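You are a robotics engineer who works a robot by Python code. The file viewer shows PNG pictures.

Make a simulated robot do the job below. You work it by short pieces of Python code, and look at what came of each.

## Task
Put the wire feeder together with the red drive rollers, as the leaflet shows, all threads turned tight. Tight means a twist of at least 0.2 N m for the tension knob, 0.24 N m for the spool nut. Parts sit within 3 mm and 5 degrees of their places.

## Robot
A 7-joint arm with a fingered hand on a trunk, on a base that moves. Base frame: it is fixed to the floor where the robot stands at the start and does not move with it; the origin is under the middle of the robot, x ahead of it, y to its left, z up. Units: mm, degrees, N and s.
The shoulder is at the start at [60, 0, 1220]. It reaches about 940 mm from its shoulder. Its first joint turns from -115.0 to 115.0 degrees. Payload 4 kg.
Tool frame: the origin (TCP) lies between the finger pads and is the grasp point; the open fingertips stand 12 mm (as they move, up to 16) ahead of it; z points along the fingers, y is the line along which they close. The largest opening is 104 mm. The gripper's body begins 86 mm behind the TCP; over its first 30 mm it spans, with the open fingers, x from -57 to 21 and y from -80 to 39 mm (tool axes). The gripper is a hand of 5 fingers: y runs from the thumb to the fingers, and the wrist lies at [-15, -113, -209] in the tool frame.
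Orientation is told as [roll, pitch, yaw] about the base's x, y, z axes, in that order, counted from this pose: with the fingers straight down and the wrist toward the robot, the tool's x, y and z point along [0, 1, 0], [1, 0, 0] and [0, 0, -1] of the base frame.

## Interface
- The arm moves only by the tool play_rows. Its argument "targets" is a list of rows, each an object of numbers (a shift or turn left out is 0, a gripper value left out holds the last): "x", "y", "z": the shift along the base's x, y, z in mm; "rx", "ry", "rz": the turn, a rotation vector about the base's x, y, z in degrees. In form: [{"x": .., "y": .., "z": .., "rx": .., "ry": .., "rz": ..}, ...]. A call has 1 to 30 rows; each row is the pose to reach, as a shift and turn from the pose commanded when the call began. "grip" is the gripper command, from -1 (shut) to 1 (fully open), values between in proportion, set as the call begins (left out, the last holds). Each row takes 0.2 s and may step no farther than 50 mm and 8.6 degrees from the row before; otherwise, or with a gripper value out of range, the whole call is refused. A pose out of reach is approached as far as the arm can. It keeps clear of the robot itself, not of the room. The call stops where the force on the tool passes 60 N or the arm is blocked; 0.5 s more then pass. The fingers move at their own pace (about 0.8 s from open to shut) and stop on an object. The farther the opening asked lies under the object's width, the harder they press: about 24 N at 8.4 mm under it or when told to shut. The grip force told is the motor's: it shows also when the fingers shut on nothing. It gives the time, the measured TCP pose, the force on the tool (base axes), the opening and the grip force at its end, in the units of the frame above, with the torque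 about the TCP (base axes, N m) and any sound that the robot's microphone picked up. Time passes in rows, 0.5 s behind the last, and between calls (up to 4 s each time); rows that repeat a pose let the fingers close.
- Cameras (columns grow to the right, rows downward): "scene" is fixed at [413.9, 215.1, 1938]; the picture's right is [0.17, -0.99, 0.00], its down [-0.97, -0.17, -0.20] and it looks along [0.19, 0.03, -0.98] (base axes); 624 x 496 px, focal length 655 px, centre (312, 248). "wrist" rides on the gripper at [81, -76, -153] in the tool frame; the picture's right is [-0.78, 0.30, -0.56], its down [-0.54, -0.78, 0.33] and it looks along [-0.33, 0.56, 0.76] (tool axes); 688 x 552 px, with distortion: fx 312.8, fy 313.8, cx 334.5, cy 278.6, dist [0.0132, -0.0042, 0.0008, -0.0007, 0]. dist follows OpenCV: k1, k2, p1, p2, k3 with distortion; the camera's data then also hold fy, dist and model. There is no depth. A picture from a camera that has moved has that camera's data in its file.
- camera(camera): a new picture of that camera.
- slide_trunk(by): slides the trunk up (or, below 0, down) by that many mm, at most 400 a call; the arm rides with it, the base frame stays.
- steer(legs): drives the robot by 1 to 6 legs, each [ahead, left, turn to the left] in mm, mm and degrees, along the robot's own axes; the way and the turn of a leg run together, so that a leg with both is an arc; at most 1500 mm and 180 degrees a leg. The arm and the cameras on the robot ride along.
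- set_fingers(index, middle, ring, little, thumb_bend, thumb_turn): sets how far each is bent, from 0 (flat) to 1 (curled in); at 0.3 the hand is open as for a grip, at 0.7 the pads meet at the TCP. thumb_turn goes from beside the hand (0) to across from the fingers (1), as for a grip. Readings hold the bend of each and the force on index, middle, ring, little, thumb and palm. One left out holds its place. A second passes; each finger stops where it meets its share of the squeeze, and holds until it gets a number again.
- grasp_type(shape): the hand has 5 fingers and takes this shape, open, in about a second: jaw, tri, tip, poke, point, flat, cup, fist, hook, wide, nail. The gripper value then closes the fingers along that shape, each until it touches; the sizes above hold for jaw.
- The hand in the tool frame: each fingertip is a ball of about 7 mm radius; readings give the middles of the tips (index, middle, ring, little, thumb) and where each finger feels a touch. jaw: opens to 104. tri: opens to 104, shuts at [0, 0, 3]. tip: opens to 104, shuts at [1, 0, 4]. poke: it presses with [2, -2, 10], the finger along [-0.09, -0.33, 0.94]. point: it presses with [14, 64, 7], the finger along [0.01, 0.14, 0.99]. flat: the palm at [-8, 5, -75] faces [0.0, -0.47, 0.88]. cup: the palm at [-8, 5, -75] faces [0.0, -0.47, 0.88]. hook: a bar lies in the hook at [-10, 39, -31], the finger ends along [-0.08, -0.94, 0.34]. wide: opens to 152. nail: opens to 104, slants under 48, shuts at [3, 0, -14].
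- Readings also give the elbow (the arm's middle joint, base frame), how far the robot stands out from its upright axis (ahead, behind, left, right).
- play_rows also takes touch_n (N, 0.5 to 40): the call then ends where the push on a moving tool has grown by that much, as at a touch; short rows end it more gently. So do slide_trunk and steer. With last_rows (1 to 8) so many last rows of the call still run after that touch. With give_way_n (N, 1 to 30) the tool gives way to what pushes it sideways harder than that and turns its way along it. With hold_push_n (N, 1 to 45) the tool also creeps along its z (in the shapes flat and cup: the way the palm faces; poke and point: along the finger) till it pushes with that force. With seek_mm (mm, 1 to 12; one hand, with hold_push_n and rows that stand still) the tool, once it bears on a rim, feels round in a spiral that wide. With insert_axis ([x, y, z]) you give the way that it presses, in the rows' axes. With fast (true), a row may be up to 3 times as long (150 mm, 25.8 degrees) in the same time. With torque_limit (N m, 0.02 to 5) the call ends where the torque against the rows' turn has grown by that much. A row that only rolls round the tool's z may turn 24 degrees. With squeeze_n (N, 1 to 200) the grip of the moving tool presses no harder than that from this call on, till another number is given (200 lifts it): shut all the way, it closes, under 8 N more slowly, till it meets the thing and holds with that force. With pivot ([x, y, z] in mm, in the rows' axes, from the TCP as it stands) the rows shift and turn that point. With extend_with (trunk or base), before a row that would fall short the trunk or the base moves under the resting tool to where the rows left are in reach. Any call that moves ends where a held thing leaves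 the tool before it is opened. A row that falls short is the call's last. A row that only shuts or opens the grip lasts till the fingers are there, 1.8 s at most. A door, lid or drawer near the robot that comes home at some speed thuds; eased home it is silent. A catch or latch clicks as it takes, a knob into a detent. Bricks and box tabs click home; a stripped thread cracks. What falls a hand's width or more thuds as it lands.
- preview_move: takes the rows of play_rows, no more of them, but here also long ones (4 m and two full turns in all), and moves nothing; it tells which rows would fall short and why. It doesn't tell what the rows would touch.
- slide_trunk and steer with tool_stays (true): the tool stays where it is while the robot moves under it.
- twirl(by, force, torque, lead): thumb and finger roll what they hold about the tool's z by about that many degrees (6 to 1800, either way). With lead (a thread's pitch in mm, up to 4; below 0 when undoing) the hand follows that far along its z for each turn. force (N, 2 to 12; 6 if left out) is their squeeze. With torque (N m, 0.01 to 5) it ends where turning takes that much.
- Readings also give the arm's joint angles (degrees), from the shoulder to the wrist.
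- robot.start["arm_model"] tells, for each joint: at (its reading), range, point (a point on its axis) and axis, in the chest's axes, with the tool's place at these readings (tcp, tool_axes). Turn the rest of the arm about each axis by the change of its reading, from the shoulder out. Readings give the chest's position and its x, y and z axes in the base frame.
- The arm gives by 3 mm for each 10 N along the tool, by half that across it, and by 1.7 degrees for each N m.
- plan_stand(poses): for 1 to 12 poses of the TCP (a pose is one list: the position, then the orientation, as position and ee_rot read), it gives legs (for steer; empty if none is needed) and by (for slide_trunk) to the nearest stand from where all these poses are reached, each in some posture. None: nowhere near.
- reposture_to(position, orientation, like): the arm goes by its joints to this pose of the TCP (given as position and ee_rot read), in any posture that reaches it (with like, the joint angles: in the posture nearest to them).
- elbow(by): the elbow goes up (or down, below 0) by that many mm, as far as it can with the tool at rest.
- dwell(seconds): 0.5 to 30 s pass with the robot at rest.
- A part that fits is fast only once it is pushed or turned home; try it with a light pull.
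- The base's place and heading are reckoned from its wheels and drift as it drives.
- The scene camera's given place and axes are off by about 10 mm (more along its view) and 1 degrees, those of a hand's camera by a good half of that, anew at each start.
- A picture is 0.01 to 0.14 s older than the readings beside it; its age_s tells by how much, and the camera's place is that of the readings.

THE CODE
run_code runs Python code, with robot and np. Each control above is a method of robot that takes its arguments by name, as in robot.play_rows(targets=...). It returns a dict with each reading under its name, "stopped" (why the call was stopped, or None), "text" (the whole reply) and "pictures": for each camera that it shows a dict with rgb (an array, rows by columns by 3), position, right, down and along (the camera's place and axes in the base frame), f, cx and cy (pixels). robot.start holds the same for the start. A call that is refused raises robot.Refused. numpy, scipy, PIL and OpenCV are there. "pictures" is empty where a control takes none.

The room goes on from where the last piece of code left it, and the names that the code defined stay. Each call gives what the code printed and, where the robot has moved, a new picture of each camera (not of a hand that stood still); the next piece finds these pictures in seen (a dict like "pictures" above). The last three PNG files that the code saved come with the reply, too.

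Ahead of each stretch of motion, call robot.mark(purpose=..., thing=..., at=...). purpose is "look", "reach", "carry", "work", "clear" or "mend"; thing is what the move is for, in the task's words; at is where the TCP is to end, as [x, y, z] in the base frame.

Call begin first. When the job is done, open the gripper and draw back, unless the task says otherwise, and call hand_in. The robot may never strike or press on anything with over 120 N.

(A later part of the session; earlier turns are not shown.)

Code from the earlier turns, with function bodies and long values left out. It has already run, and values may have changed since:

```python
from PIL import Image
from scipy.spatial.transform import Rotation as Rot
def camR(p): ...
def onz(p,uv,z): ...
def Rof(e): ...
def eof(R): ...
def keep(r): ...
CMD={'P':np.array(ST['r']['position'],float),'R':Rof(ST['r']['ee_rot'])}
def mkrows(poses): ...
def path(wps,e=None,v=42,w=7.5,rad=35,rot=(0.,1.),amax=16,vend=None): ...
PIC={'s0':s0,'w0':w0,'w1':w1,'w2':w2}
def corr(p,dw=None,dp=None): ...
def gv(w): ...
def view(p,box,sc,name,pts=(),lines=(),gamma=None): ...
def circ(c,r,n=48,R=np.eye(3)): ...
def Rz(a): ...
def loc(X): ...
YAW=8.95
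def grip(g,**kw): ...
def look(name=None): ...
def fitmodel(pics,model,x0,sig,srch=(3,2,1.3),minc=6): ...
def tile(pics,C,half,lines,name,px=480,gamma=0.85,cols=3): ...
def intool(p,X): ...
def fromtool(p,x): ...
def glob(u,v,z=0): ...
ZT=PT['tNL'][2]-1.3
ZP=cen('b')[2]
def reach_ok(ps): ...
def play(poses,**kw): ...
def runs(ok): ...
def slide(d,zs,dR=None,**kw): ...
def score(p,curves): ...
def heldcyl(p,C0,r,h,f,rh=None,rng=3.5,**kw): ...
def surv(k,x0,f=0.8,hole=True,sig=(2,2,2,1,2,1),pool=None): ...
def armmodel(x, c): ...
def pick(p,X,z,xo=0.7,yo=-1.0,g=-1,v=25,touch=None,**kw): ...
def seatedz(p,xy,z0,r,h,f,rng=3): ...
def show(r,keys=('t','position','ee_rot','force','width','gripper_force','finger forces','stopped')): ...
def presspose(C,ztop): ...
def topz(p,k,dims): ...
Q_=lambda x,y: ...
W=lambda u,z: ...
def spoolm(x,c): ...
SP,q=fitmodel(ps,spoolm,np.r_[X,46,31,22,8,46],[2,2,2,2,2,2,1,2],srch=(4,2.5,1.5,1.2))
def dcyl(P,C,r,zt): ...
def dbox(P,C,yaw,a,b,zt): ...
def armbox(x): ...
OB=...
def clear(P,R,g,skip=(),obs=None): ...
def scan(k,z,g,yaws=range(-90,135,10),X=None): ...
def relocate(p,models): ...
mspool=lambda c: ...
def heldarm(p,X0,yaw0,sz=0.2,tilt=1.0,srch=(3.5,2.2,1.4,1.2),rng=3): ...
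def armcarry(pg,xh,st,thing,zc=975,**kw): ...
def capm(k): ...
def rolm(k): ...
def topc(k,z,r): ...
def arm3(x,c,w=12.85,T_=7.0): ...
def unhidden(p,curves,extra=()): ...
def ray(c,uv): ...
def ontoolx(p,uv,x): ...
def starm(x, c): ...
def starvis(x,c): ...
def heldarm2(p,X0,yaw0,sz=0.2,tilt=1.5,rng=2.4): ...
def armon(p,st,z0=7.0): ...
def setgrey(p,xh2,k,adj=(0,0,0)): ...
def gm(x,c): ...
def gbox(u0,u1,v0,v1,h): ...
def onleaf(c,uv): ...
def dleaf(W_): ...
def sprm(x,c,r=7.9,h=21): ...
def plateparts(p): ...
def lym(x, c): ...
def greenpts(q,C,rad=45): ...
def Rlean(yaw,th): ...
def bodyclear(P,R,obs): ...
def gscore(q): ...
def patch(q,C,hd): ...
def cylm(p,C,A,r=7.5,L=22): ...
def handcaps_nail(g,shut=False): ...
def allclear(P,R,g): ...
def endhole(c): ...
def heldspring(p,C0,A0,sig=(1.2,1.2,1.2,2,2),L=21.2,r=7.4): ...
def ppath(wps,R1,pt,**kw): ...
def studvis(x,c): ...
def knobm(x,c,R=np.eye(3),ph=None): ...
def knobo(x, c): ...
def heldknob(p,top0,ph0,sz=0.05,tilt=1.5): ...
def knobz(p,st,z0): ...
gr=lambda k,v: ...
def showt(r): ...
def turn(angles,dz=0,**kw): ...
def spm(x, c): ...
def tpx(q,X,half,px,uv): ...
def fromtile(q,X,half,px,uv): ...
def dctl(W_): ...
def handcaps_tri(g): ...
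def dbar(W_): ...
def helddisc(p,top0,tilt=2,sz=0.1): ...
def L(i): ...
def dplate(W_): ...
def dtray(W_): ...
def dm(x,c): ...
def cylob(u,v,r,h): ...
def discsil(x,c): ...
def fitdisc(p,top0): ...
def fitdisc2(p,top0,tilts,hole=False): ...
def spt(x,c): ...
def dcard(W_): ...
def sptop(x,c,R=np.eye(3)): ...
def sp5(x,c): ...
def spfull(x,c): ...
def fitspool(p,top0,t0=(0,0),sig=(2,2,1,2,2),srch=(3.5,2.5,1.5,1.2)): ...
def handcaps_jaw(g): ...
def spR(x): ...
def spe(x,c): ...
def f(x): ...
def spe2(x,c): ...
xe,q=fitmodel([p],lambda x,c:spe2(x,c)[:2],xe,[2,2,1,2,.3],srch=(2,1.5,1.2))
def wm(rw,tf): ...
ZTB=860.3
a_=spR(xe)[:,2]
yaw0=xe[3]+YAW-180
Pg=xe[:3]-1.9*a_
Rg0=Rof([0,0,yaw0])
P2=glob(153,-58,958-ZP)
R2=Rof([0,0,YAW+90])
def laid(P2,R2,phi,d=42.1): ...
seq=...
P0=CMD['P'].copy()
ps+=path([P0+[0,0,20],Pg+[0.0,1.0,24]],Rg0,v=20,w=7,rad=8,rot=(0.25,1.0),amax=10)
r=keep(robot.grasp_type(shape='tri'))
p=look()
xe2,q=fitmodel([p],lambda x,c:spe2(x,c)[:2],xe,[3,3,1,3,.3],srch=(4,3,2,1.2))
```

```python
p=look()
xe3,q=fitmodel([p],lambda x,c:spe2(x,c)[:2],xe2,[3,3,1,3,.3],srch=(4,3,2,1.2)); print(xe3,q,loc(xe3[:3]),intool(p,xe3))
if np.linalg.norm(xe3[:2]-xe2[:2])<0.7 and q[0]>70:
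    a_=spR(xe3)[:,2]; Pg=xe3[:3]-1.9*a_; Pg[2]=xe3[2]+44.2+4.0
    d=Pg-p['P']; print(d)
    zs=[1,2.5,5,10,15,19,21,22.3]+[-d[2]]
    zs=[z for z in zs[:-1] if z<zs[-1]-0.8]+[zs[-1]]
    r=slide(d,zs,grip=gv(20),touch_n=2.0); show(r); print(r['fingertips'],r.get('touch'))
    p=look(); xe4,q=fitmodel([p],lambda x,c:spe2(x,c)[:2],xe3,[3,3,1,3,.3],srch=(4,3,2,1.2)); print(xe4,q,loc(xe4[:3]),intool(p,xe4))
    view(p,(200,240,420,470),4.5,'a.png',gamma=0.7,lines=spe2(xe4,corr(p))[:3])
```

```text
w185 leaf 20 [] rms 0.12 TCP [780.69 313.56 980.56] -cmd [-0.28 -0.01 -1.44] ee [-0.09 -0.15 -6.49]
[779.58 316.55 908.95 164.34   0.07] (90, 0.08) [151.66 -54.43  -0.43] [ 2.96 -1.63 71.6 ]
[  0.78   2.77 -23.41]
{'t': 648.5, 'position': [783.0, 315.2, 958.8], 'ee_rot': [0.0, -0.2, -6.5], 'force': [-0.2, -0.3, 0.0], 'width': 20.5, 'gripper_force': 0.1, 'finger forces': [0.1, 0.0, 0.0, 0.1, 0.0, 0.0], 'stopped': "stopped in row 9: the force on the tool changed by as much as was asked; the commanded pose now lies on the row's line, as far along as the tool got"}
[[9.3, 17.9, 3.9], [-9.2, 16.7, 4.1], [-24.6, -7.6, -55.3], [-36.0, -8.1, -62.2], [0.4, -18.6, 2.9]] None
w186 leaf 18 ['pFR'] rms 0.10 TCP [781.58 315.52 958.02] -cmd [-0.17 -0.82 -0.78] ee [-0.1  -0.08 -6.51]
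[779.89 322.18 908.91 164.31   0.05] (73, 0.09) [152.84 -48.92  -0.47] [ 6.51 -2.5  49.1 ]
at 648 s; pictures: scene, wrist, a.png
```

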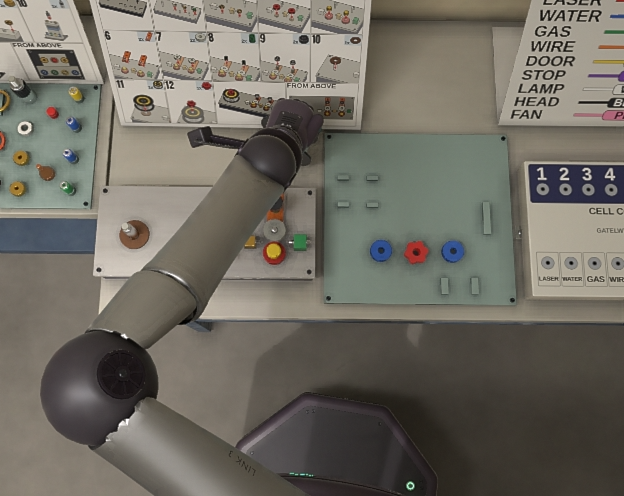

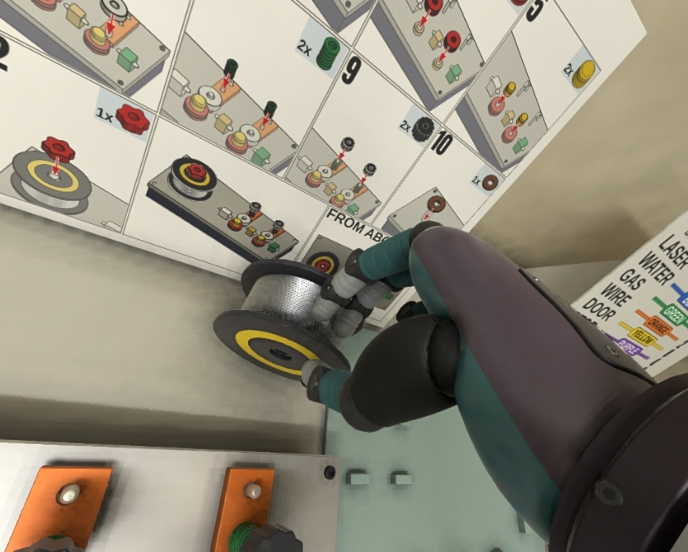

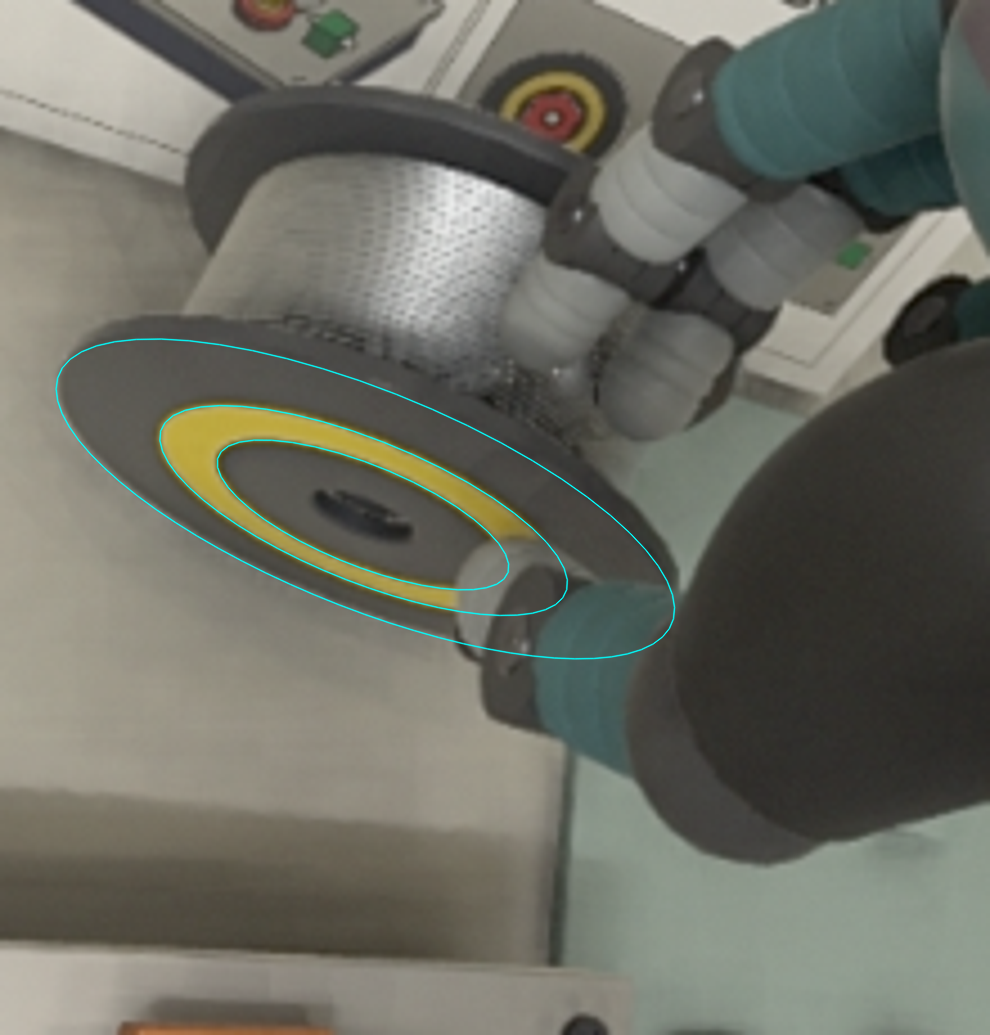

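```python
p=look(); xe5,q=fitmodel([p],lambda x,c:spe2(x,c)[:2],xe4,[3,3,1,3,.3],srch=(4,3,2,1.2)); it=intool(p,xe5); print(xe5,q,it)
if q[0]>60 and abs(it[0])<14:
    P0=CMD['P'].copy(); R_=CMD['R']; dx=it[0]; dy=it[1]+1.9
    r=play([(P0+R_@[0.2*dx,0,-1.2],R_),(P0+R_@[0.8*dx,dy,-1.4],R_),(P0+R_@[dx,dy,-0.6],R_),(P0+R_@[dx,dy,0.3],R_)]); show(r)
    p=look(); xe6,q=fitmodel([p],lambda x,c:spe2(x,c)[:2],xe5,[3,3,1,3,.3],srch=(4,3,2,1.2)); it=intool(p,xe6); print(xe6,q,it)
    if abs(it[0])<3 and it[2]<49.8:
        r=grip(-1,squeeze_n=14); showt(r); print(r['fingertips'],r.get('touch'))
        p=look(); xe6,q=fitmodel([p],lambda x,c:spe2(x,c)[:2],xe6,[3,3,1,3,1],srch=(4,3,2,1.2)); it=intool(p,xe6); print(xe6,q,it)
    view(p,(200,240,420,470),4.5,'a.png',gamma=0.7,lines=spe2(xe6,corr(p))[:3])
```

```text
w187 leaf 18 ['pFR'] rms 0.10 TCP [781.58 315.52 958.01] -cmd [-0.17 -0.82 -0.79] ee [-0.1  -0.08 -6.51]
[779.99 322.12 908.6  164.3    0.08] (74, 0.09) [ 6.46 -2.4  49.4 ]
{'t': 649.5, 'position': [782.7, 322.3, 959.3], 'ee_rot': [0.0, -0.2, -6.5], 'force': [-0.5, -0.8, 0.8], 'width': 20.4, 'gripper_force': 0.0, 'finger forces': [0.1, 0.0, 0.1, 0.0, 0.0, 0.0], 'stopped': None}
w188 leaf 19 ['pFR'] rms 0.08 TCP [781.57 321.51 958.88] -cmd [-0.43 -1.3   0.38] ee [-0.12 -0.07 -6.55]
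[779.94 322.2  908.72 164.28   0.07] (72, 0.07) [ 0.6  -1.76 50.15]
at 650 s; pictures: scene, wrist, a.png
```

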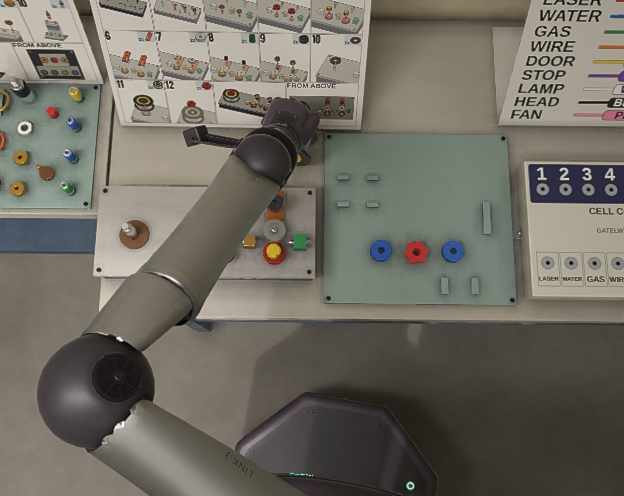

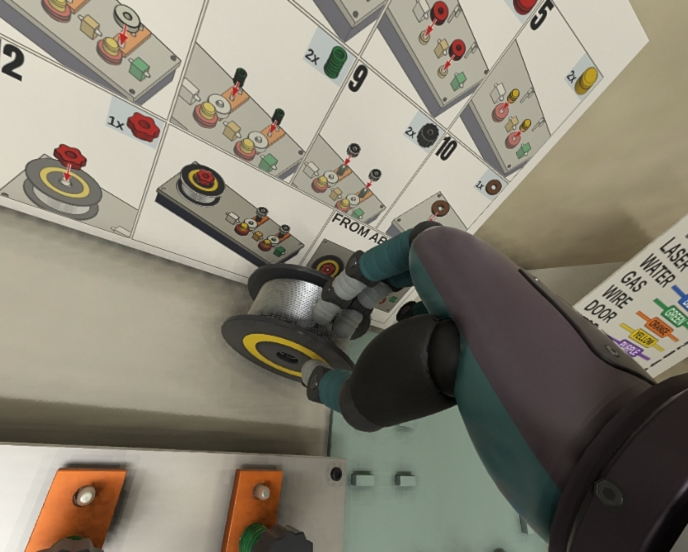

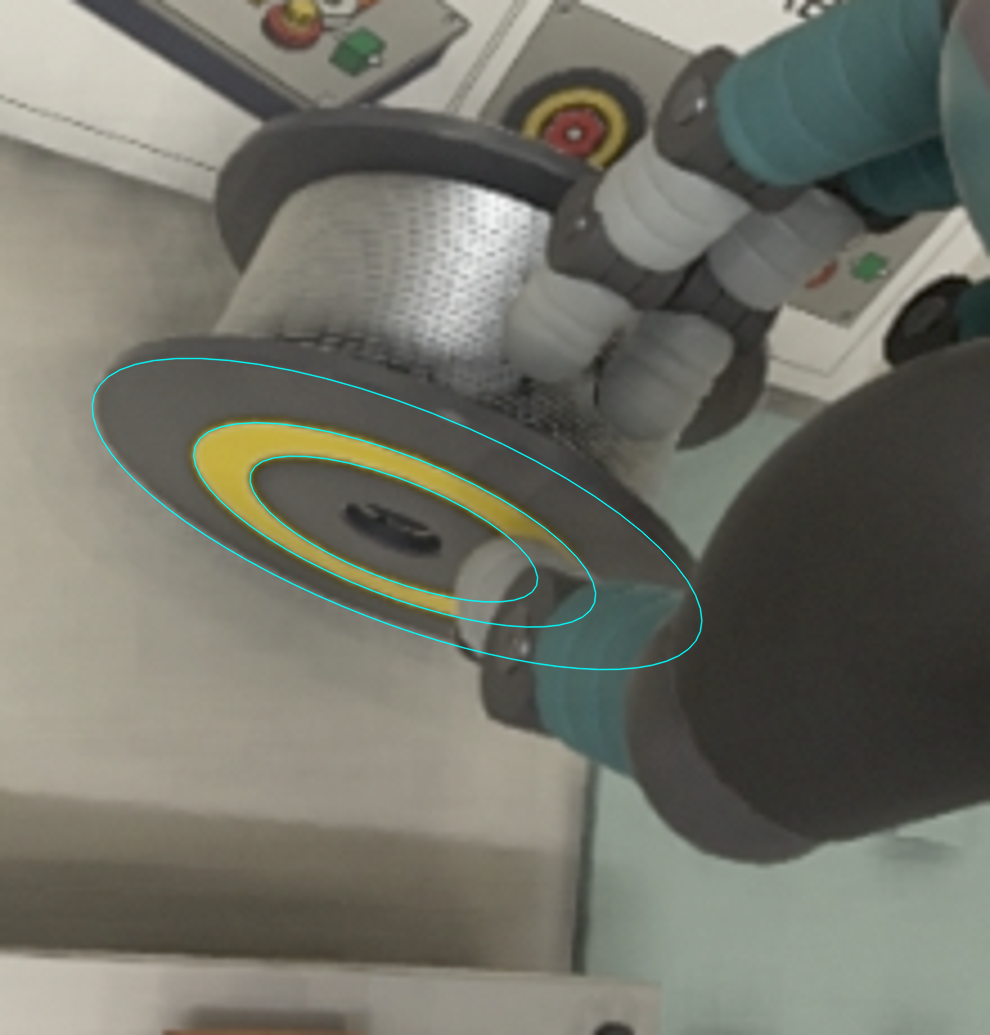

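```python
P0=CMD['P'].copy(); R_=CMD['R']
r=play([(P0+R_@[0.4,0,1.4],R_)]*2); show(r)
r=grip(-1,squeeze_n=14); showt(r); print(r['fingertips'],r.get('touch'))
p=look(); xe7,q=fitmodel([p],lambda x,c:spe2(x,c)[:2],xe6,[3,3,1,3,1],srch=(4,3,2,1.2)); it=intool(p,xe7); print(xe7,q,it,loc(xe7[:3]))
view(p,(200,240,420,470),4.5,'a.png',gamma=0.7,lines=spe2(xe7,corr(p))[:3]);
```

```text
{'t': 650.4, 'position': [781.4, 321.4, 957.4], 'ee_rot': [0.0, -0.4, -6.6], 'force': [0.0, -0.7, 2.4], 'width': 20.4, 'gripper_force': 0.0, 'finger forces': [1.7, 0.6, 0.1, 0.0, 0.0, 0.0], 'stopped': None}
{'t': 651.9, 'position': [782.9, 323.9, 957.9], 'ee_rot': [0.0, -0.4, -6.5], 'force': [0.7, -0.5, 2.6], 'ft_torque': [0.01, -0.06, -0.02], 'width': 0.2, 'gripper_force': 13.8, 'finger forces': [9.4, 7.0, 0.0, 0.0, 12.1, 0.0], 'stopped': None} mean force: [1.06, -0.06, 3.05]
[[7.9, 6.9, 4.3], [-9.5, 6.0, 4.1], [-24.9, -6.5, -57.7], [-36.4, -8.7, -64.6], [0.2, -8.0, 1.6]] [[7.5, 4.8, 7.0], [-9.2, 0.0, 4.1], None, None, [-0.5, -2.9, 1.2]]
w189 leaf 19 ['pFR'] rms 0.10 TCP [782.31 322.64 957.75] -cmd [ 0.26 -0.57  0.65] ee [-0.07 -0.3  -6.49]
[780.09 321.98 908.21 164.37   0.05] (70, 0.09) [-0.85 -2.39 49.52] [153.   -49.15  -1.16]
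at 652 s; pictures: scene, wrist, a.png
```

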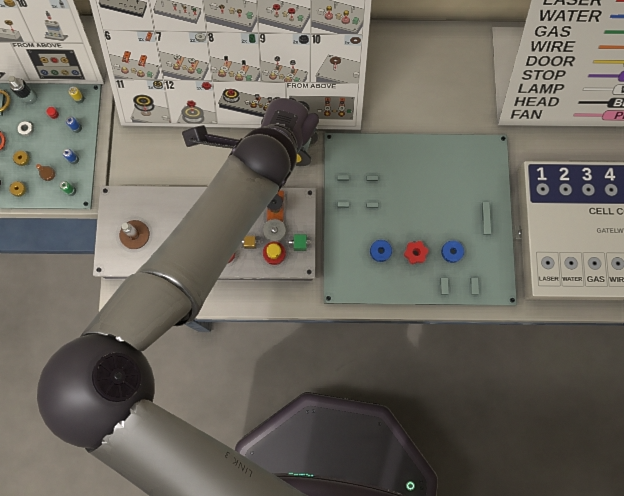

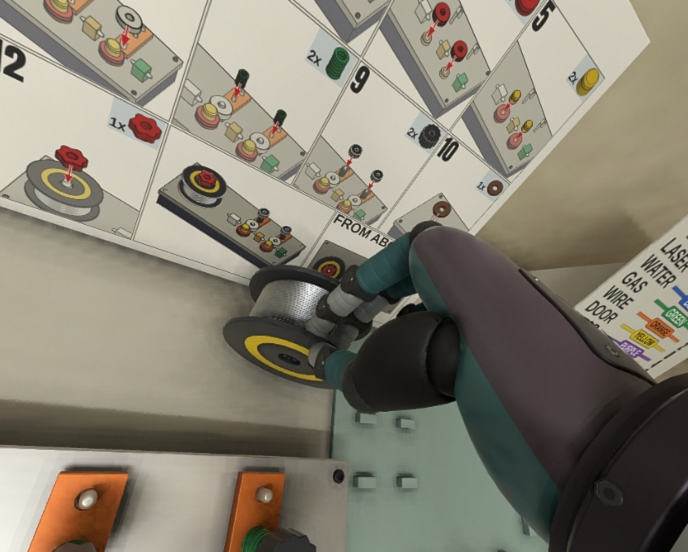

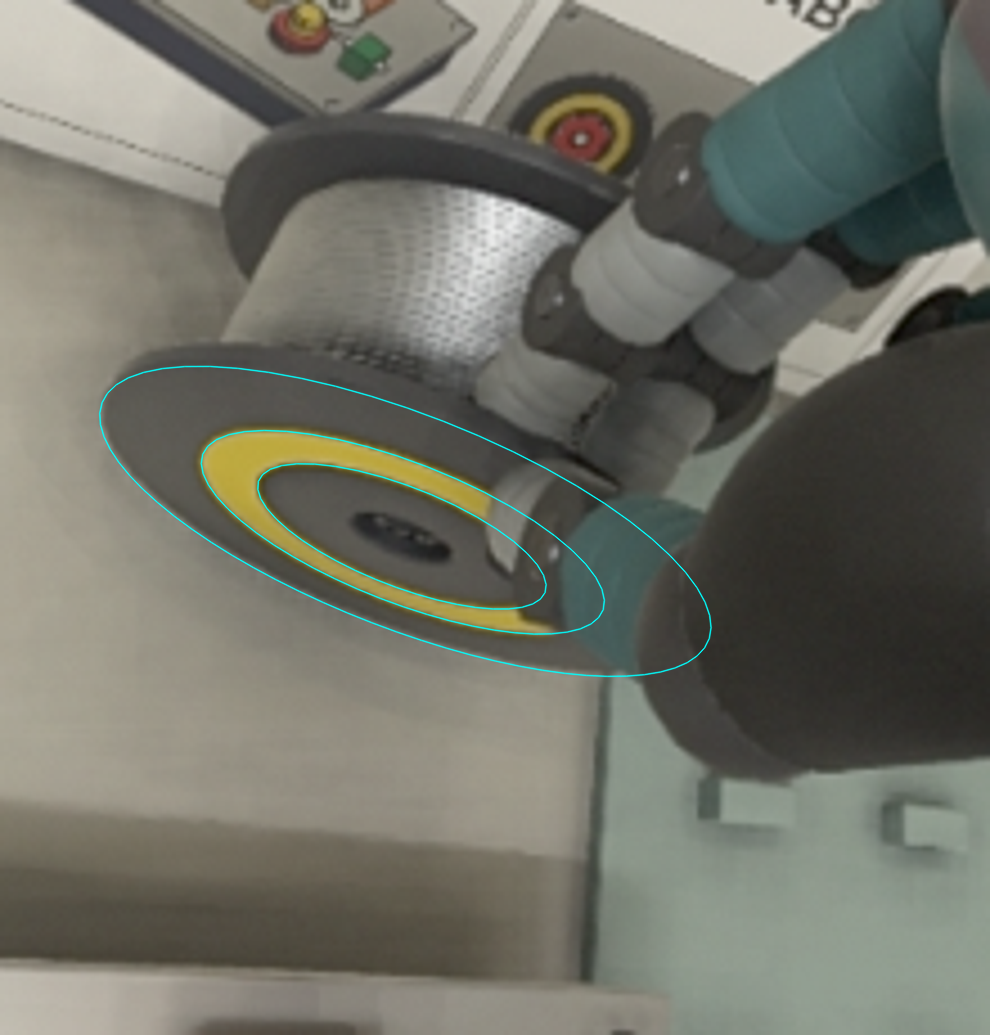

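```python
P0=CMD['P'].copy()
dloc=Rz(YAW)@np.array([153.5-loc(p['P'])[0],0,0]); print(dloc)
R2=Rz(270-xe7[3])@CMD['R']; print(eof(R2))
ps=path([P0+dloc+[0,0,0.6]],R2,v=10,w=6.5,amax=3); print(len(ps))
ps=[(np.r_[P_[:2],P0[2]+0.6],R_) for P_,R_ in ps]
reach_ok(ps)
r=play(ps); showt(r); print(r['fingertips'],r.get('touch'),r['joint angles'],r['elbow'])
p=look()
def edge_in_tool(p,x,p0):
    X=fromtool(p,intool(p0,x)); a=p['R']@p0['R'].T@spR(x)[:,2]
    return np.r_[X,np.degrees(np.arctan2(a[1],a[0]))-YAW,np.degrees(np.arcsin(a[2]))]
x0=edge_in_tool(p,xe7,PIC['w189'])
xe8,q=fitmodel([p],lambda x,c:spe2(x,c)[:2],x0,[3,3,1,4,3],srch=(5,4,3,2,1.2)); it=intool(p,xe8); print(x0,xe8,q,it,loc(xe8[:3]))
view(p,(200,240,420,470),4.5,'a.png',gamma=0.7,lines=spe2(xe8,corr(p))[:3]);
```

```text
[-1.77 -0.28  0.  ]
[ 0.    0.   98.93]
21
{'t': 656.5, 'position': [781.9, 322.3, 959.3], 'ee_rot': [-0.1, -0.4, 99.0], 'force': [0.5, 1.2, 4.8], 'ft_torque': [0.05, 0.02, -0.03], 'width': 0.0, 'gripper_force': 14.3, 'finger forces': [13.7, 5.3, 0.0, 0.0, 13.8, 0.0], 'stopped': None}
[[8.3, 7.0, 4.6], [-8.1, 4.2, 2.9], [-25.2, -4.1, -66.2], [-36.8, -5.9, -71.2], [0.5, -8.7, 2.4]] [[8.3, 4.2, 7.3], [-9.0, -1.6, 3.4], None, None, [-1.1, -2.3, 3.0]] [-25.3, 71.9, -37.5, 57.1, -103.2, -78.7, 58.5] [504.4, 260.2, 1332.1]
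w190 leaf 5 ['pFR', 'tFL'] rms 0.29 TCP [780.57 320.91 957.67] -cmd [ 0.29 -2.02 -0.03] ee [-0.16 -0.41 98.98]
[781.86 319.05 908.13 -90.16  -0.06] [779.44 314.87 920.18 -96.76  -2.72] (50, 0.31) [ 2.17 -6.06 37.44] [151.25 -56.07  10.8 ]
at 657 s; pictures: scene, wrist, a.png
```

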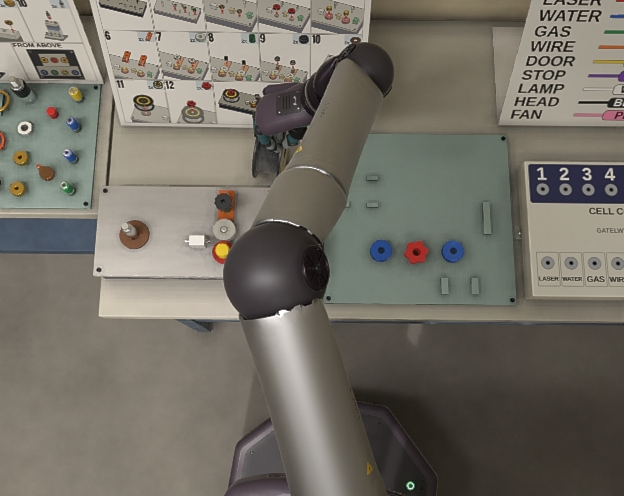

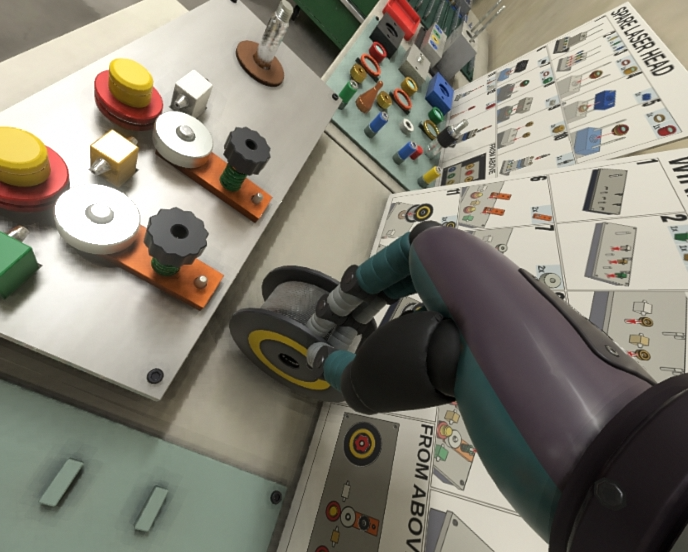

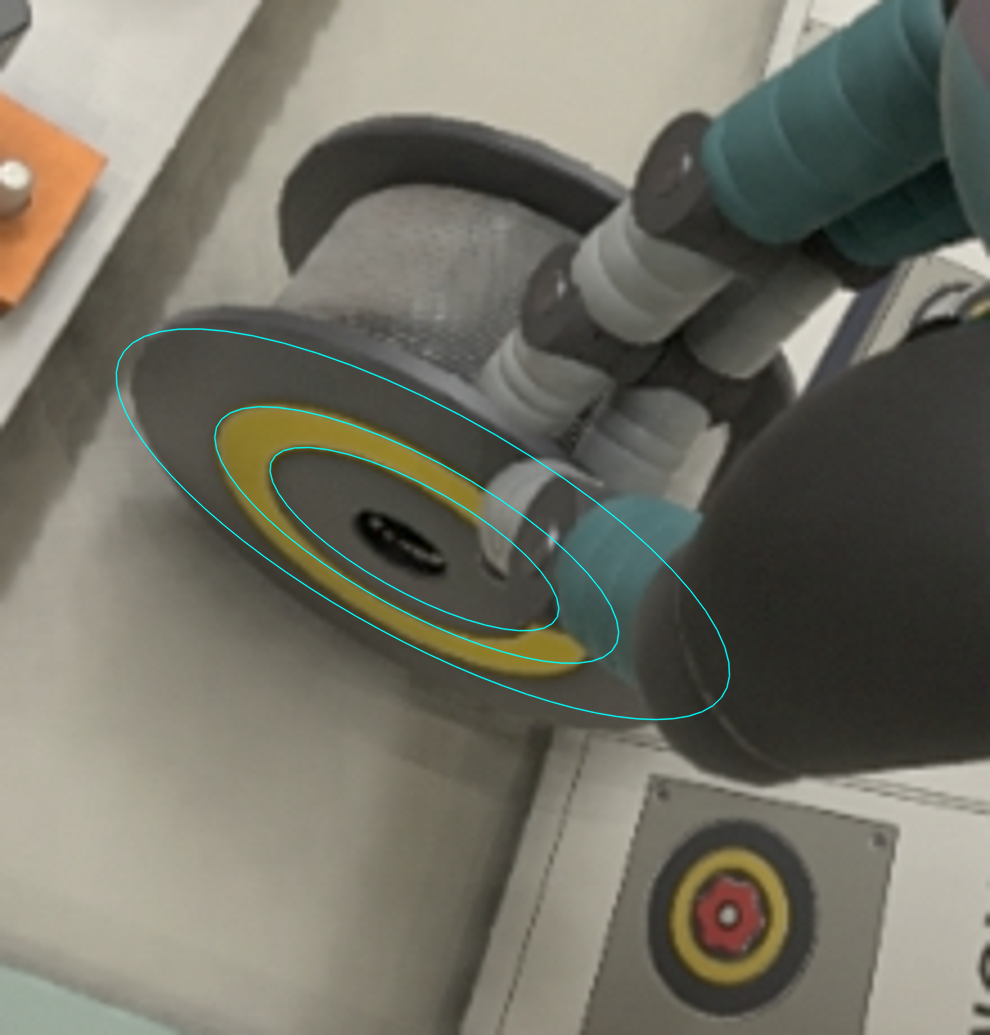

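```python
def fitedge(p,x0,azs,els=(0,),sig=(2,2,.5,3,1.5)):
    c=corr(p); best=None; m=lambda x,c:spe2(x,c)[:2]
    for az in azs:
        for el in els:
            x,q=fitmodel([p],m,x0+[0,0,0,az,el],sig,srch=(4,3,2,1.2)); s=q[0]-100*q[1]
            if best is None or s>best[0]: best=(s,x,q)
    print(best[1],best[2],'tool',intool(p,best[1]),'local',loc(best[1][:3])); return best[1]
xe8=fitedge(p,x0,(-16,-12,-8))
view(p,(200,240,420,470),4.5,'a.png',gamma=0.7,lines=spe2(xe8,corr(p)));
```

```text
[ 782.26  318.    908.12 -100.45    0.09] (81, 0.08) tool [-1.08 -3.49 49.52] local [154.53 -53.41  -1.26]
at 657 s; pictures: a.png
```

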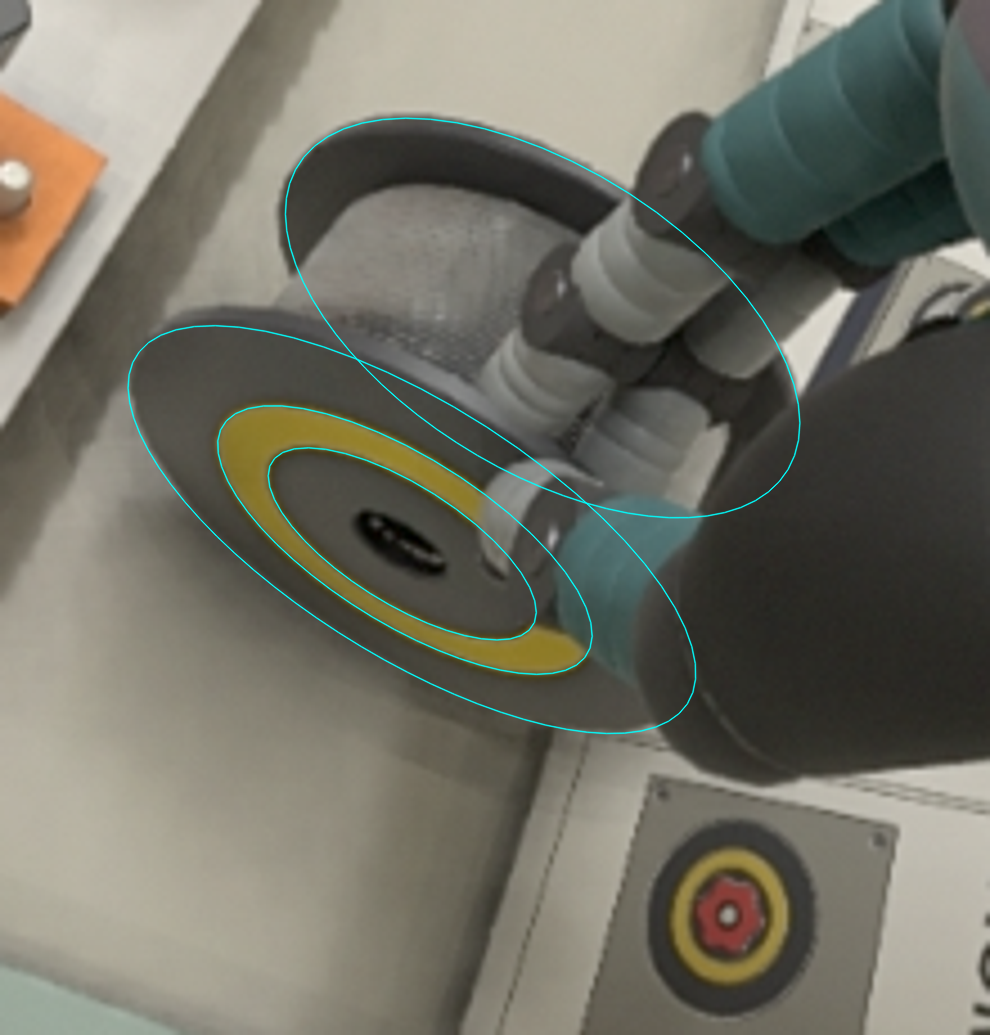

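```python
P0=CMD['P'].copy(); R_=CMD['R']; p0=p
r=play([(P0+[0,0,0.6],Rz(a)@R_) for a in (2.5,7,10.5)]); showt(r); print(r['fingertips'],r.get('touch'))
p=look(); xe9=fitedge(p,edge_in_tool(p,xe8,p0),(-4,0,3))
a_=spR(xe9)[:,2]; piv=xe9[:3]-44*a_; piv[2]=ZTB; print('pivot',loc(piv),'flat centre',loc(piv-49.5*a_))
view(p,(200,240,420,470),4.5,'a.png',gamma=0.7,lines=spe2(xe9,corr(p)));
```

```text
{'t': 657.6, 'position': [780.2, 321.4, 959.1], 'ee_rot': [0.0, -0.3, 109.3], 'force': [0.1, -0.5, 2.4], 'ft_torque': [0.03, 0.01, -0.04], 'width': 0.2, 'gripper_force': 13.9, 'finger forces': [11.3, 4.7, 0.0, 0.0, 13.4, 0.0], 'stopped': None}
[[8.3, 7.0, 4.6], [-9.3, 5.7, 3.1], [-25.2, -4.1, -66.2], [-36.8, -5.9, -71.2], [-0.1, -7.9, 2.1]] [[7.4, 4.4, 6.5], [-9.1, 0.6, 3.4], None, None, [-0.7, -2.9, 1.7]]
w191 leaf 4 ['pFR', 'tFL'] rms 0.18 TCP [779.41 320.54 957.91] -cmd [-0.86 -2.39 -0.39] ee [  0.01  -0.23 109.29]
[782.49 318.52 908.31 -87.65   0.14] (79, 0.08) tool [-2.24 -3.12 49.59] local [154.83 -52.94  -1.07]
pivot [153.03  -8.97 -49.08] flat centre [151.    40.49 -49.2 ]
at 658 s; pictures: scene, wrist, a.png
```

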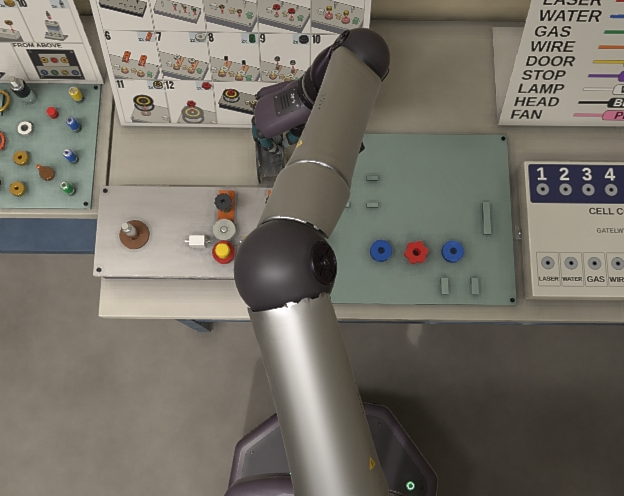

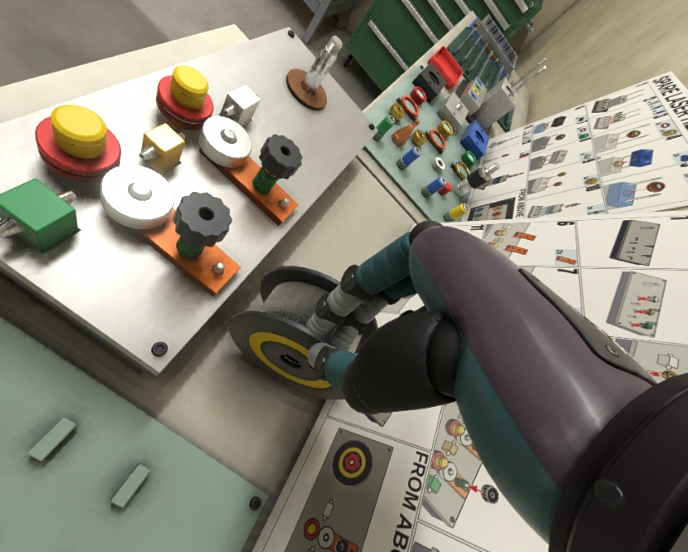

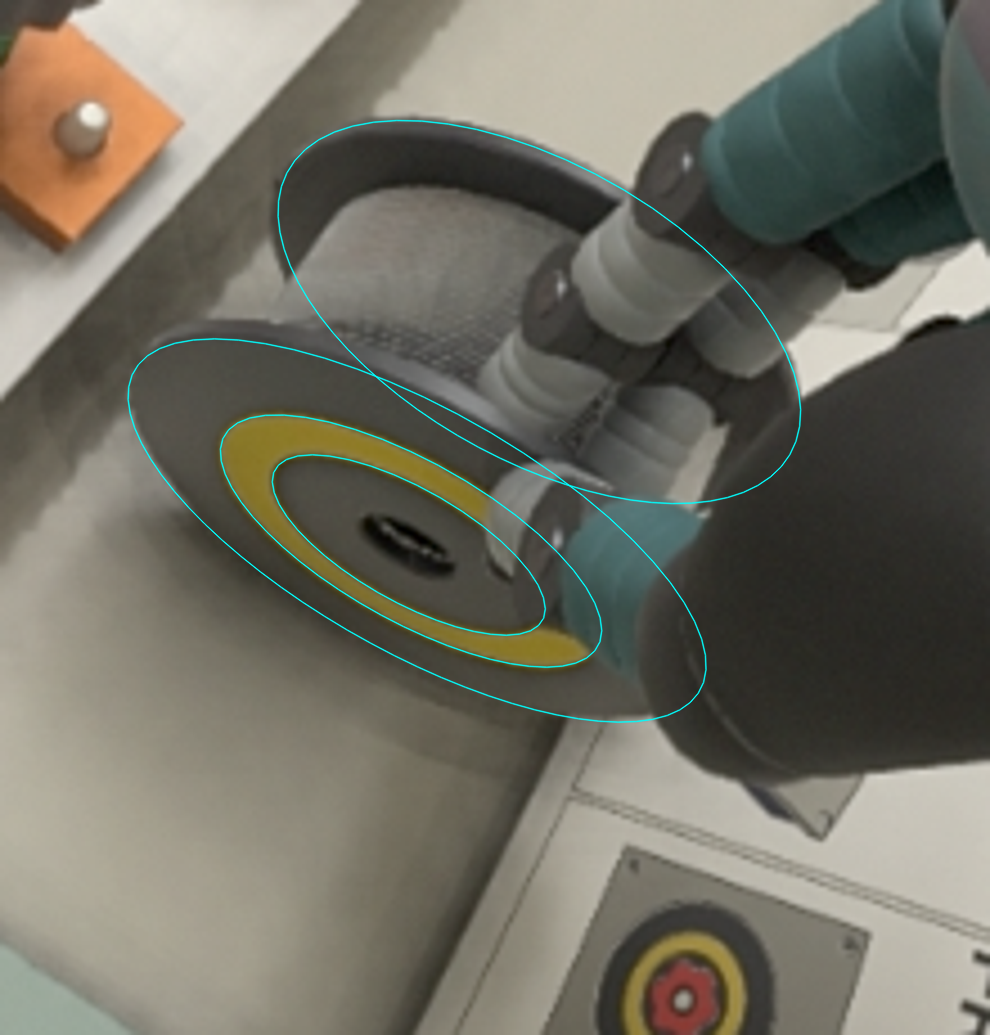

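```python
P0=CMD['P'].copy(); R_=CMD['R']; p0=p
pivc=piv+(P0-p['P'])      # in commanded coordinates
pivc[2]=P0[2]-(49.59+49.5)+0.0
yv=Rz(YAW+89)@[1,0,0]; ax=np.cross([0,0,1],yv)
def layp(phi,hand=None):
    Q=Rot.from_rotvec(ax*np.radians(phi)).as_matrix(); Qh=Rot.from_rotvec(ax*np.radians(phi if hand is None else hand)).as_matrix()
    return pivc+Q@(P0-pivc),Qh@Rz(-10*min(1,phi/22.))@R_
phis=[1.5,4.5,9,14,19,24,29,34,39,44,49,53.5,57.5,61,63.5,65]
ps=[layp(f,min(f,f-max(0,f-35)*0.33)) for f in phis]
print(robot.preview_move(targets=mkrows(ps))['text'].split('\n')[0]); print(loc(pivc),[loc(a).round() for a,b in ps[::3]],eof(ps[-1][1]))
reach_ok(ps)
r=play(ps); showt(r); print(r['fingertips'],r.get('touch'),r['joint angles'],r['elbow'])
p=look()
```

```text
would fall short: row 16 (row 16: joint 4 at its end (1 is at the shoulder); short by 3.0 mm and 1.0 degrees; no clear posture reaches the last pose from here; it does with the base 100.0 mm ahead and 0.0 to the left; it does with the tool turned by [23.0, -9.0, 17.0] degrees about the base axes; with extend_with the robot looks for a place from which the rows are in reach)
[154.26  -6.74 -50.17] [array([153., -46.,  50.]), array([154., -23.,  56.]), array([154.,   5.,  57.]), array([155.,  32.,  50.]), array([155.,  55.,  38.]), array([155.,  66.,  29.])] [  2.12  55.07 100.53]
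Traceback (most recent call last):
  File "code232", line 11, in <module>
    reach_ok(ps)
    ~~~~~~~~^^^^
  File "code45", line 4, in reach_ok
    if not tx.startswith('every row'): raise RuntimeError(tx)
                                       ^^^^^^^^^^^^^^^^^^^^^^
RuntimeError: would fall short: row 16 (row 16: joint 4 at its end (1 is at the shoulder); short by 3.0 mm and 1.0 degrees; no clear posture reaches the last pose from here; it does with the base 100.0 mm ahead and 0.0 to the left; it does with the tool turned by [23.0, -9.0, 17.0] degrees about the base axes; with extend_with the robot looks for a place from which the rows are in reach)
at 658 s; pictures: scene, wrist
```

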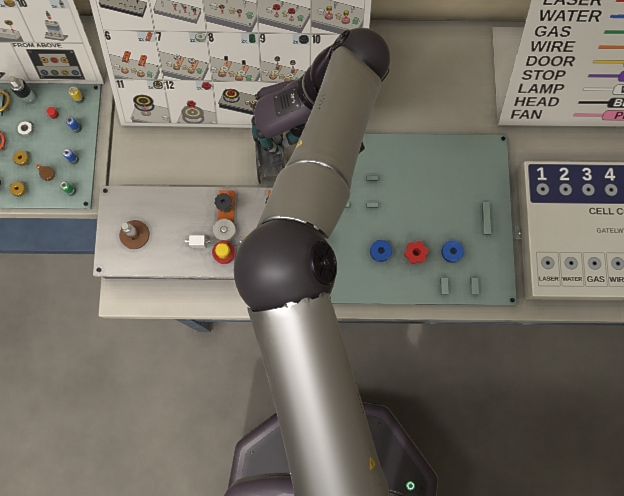

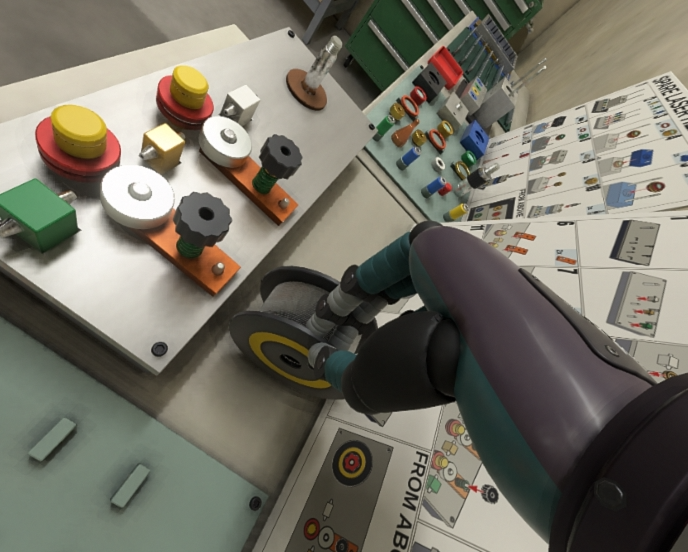

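```python
phis=[1.5,4.5,9,14,19,24,29,34,39,44,49,53.5,57.5,60.5,62]
ps=[layp(f,f-max(0,f-25)*0.40) for f in phis]
reach_ok(ps)
r=play(ps); showt(r); print(r['fingertips'],r.get('touch'),r['joint angles'],r['elbow'])
p=look()
```

```text
{'t': 661.1, 'position': [765.6, 431.1, 942.1], 'ee_rot': [1.6, 47.0, 100.1], 'force': [0.2, -1.0, -3.0], 'ft_torque': [-0.01, -0.01, 0.0], 'width': 0.0, 'gripper_force': 13.8, 'finger forces': [8.1, 6.7, 0.2, 0.0, 12.7, 0.0], 'stopped': None}
[[8.8, 7.3, 4.0], [-8.9, 6.3, 4.9], [-25.2, -4.1, -66.2], [-36.8, -5.9, -71.2], [-0.6, -7.3, 1.7]] [[9.2, 2.3, 3.4], [-9.4, 1.8, 2.8], None, None, [0.2, -2.1, 3.5]] [-43.9, 88.9, -59.9, 22.1, -128.0, -83.9, 106.9] [459.6, 364.0, 1230.8]
w192 leaf 7 ['pFR', 'tFL'] rms 0.22 TCP [765.29 429.9  940.35] -cmd [ 0.16 -1.49 -2.02] ee [  1.73  47.13 100.25]
at 661 s; pictures: scene, wrist
```

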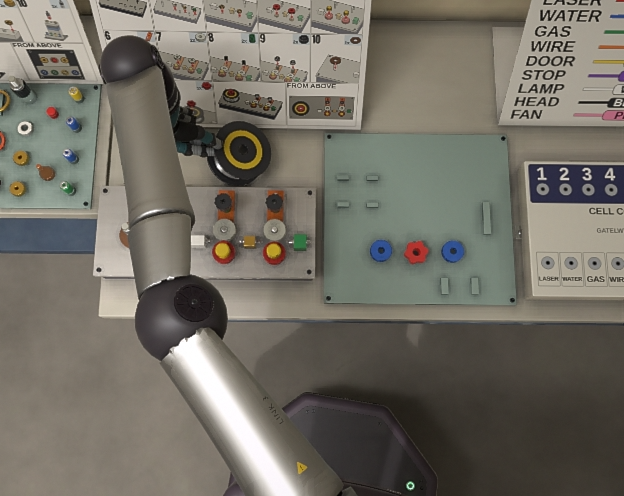

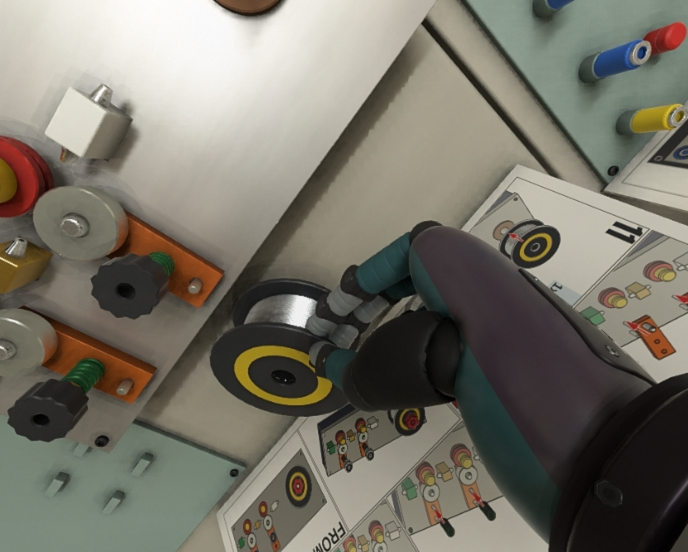

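```python
x0=edge_in_tool(p,xe9,p0); x0[3]=-91; 
Q=Rot.from_rotvec(ax*np.radians(62)).as_matrix(); x0[:3]=piv+Q@(xe9[:3]-piv); x0[4]=62
xe10=fitedge(p,x0,(0,),(-3,0,3),sig=(3,3,3,4,4))
r=grip(0.9); showt(r); print(r['fingertips'],r.get('touch'))
p=look()
```

```text
[772.77 385.15 919.95 -90.81  65.81] (85, 0.07) tool [ -0.82 -15.91  47.12] local [155.6   14.39  10.58]
{'t': 662.9, 'position': [765.0, 431.4, 940.5], 'ee_rot': [1.6, 46.9, 100.2], 'force': [0.8, -0.2, 0.1], 'ft_torque': [-0.02, -0.03, 0.01], 'width': 96.5, 'gripper_force': 0.1, 'finger forces': [0.0, 0.1, 0.0, 0.0, 0.0, 0.0], 'stopped': None} mean force: [-0.1, 0.06, -1.32]
[[8.5, 56.0, 3.5], [-9.2, 57.4, 4.4], [-24.6, -7.2, -55.8], [-35.5, -7.9, -61.5], [0.1, -56.1, 2.0]] None
w193 leaf 6 ['pFR', 'tFL'] rms 0.23 TCP [765.2  430.54 941.09] -cmd [ 0.07 -0.85 -1.28] ee [  1.86  47.06 100.27]
at 663 s; pictures: scene, wrist
```

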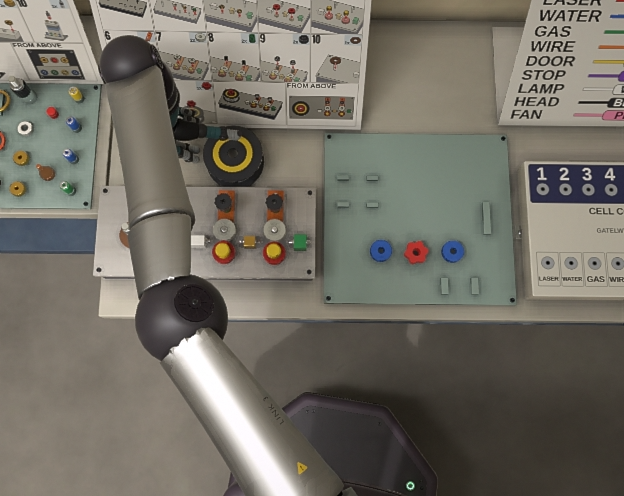

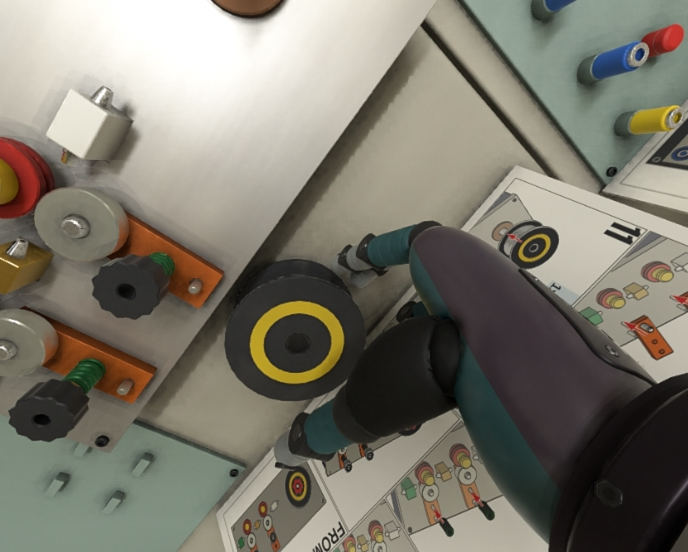

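```python
X0=np.r_[(piv+49.5*yv)[:2],ZTB+44]
c=corr(p); X0=onz(c,(296,343),ZTB+44)
SPL,q=fitmodel([p],sp5,np.r_[X0,0,0],[3,3,1,1,1],srch=(4,3,2,1.2)); print(SPL,q,loc(SPL[:3]))
ims=[]
for n in('w179','w180','w181','w184'):
    q_=PIC[n]; c=corr(q_); T=np.array(q_['tips'])
    ls=[circ(fromtool(q_,T[i]),7.2,24,camR(c)) for i in range(len(T))]
    ims.append(view(q_,(255,400,345,552),5,None,gamma=0.6,lines=ls)); print(n,T)
Image.fromarray(np.hstack(ims)).save('a.png')
ims=[]
for n in('w179','w180','w181','w184'):
    q_=PIC[n]; c=corr(q_); T=np.array(q_['tips'])
    ls=[circ(fromtool(q_,T[i]),7.2,24,camR(c)) for i in range(len(T))]
    ims.append(view(q_,(325,190,435,310),4,None,gamma=0.6,lines=ls))
Image.fromarray(np.hstack(ims)).save('b.png')
```

```text
[769.38 404.28 904.16  -0.27   0.05] (102, 0.08) [155.22  33.82  -5.22]
w179 [[  5.9  81.  -14.1]
 [-11.5  77.6 -10.9]
 [-27.8  75.1 -12. ]
 [-46.4  72.2 -29.7]
 [ -1.8 -82.6 -14.6]]
w180 [[  6.3  62.5  -0.5]
 [-10.5  64.2   1.7]
 [-28.   64.1  -2.9]
 [-43.1  61.1 -21.4]
 [  0.1 -64.9  -0.8]]
w181 [[  4.9  55.7   3.8]
 [-11.8  43.4   4.5]
 [-28.1  45.2  -0.1]
 [-42.2  47.7 -15. ]
 [  1.  -57.2   1.3]]
w184 [[  8.5  55.1   4. ]
 [ -8.8  55.4   4.7]
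 [-25.1  -6.7 -53. ]
 [-35.5 -10.1 -55.7]
 [ -0.1 -54.4   3.4]]
at 663 s; pictures: a.png, b.png
```

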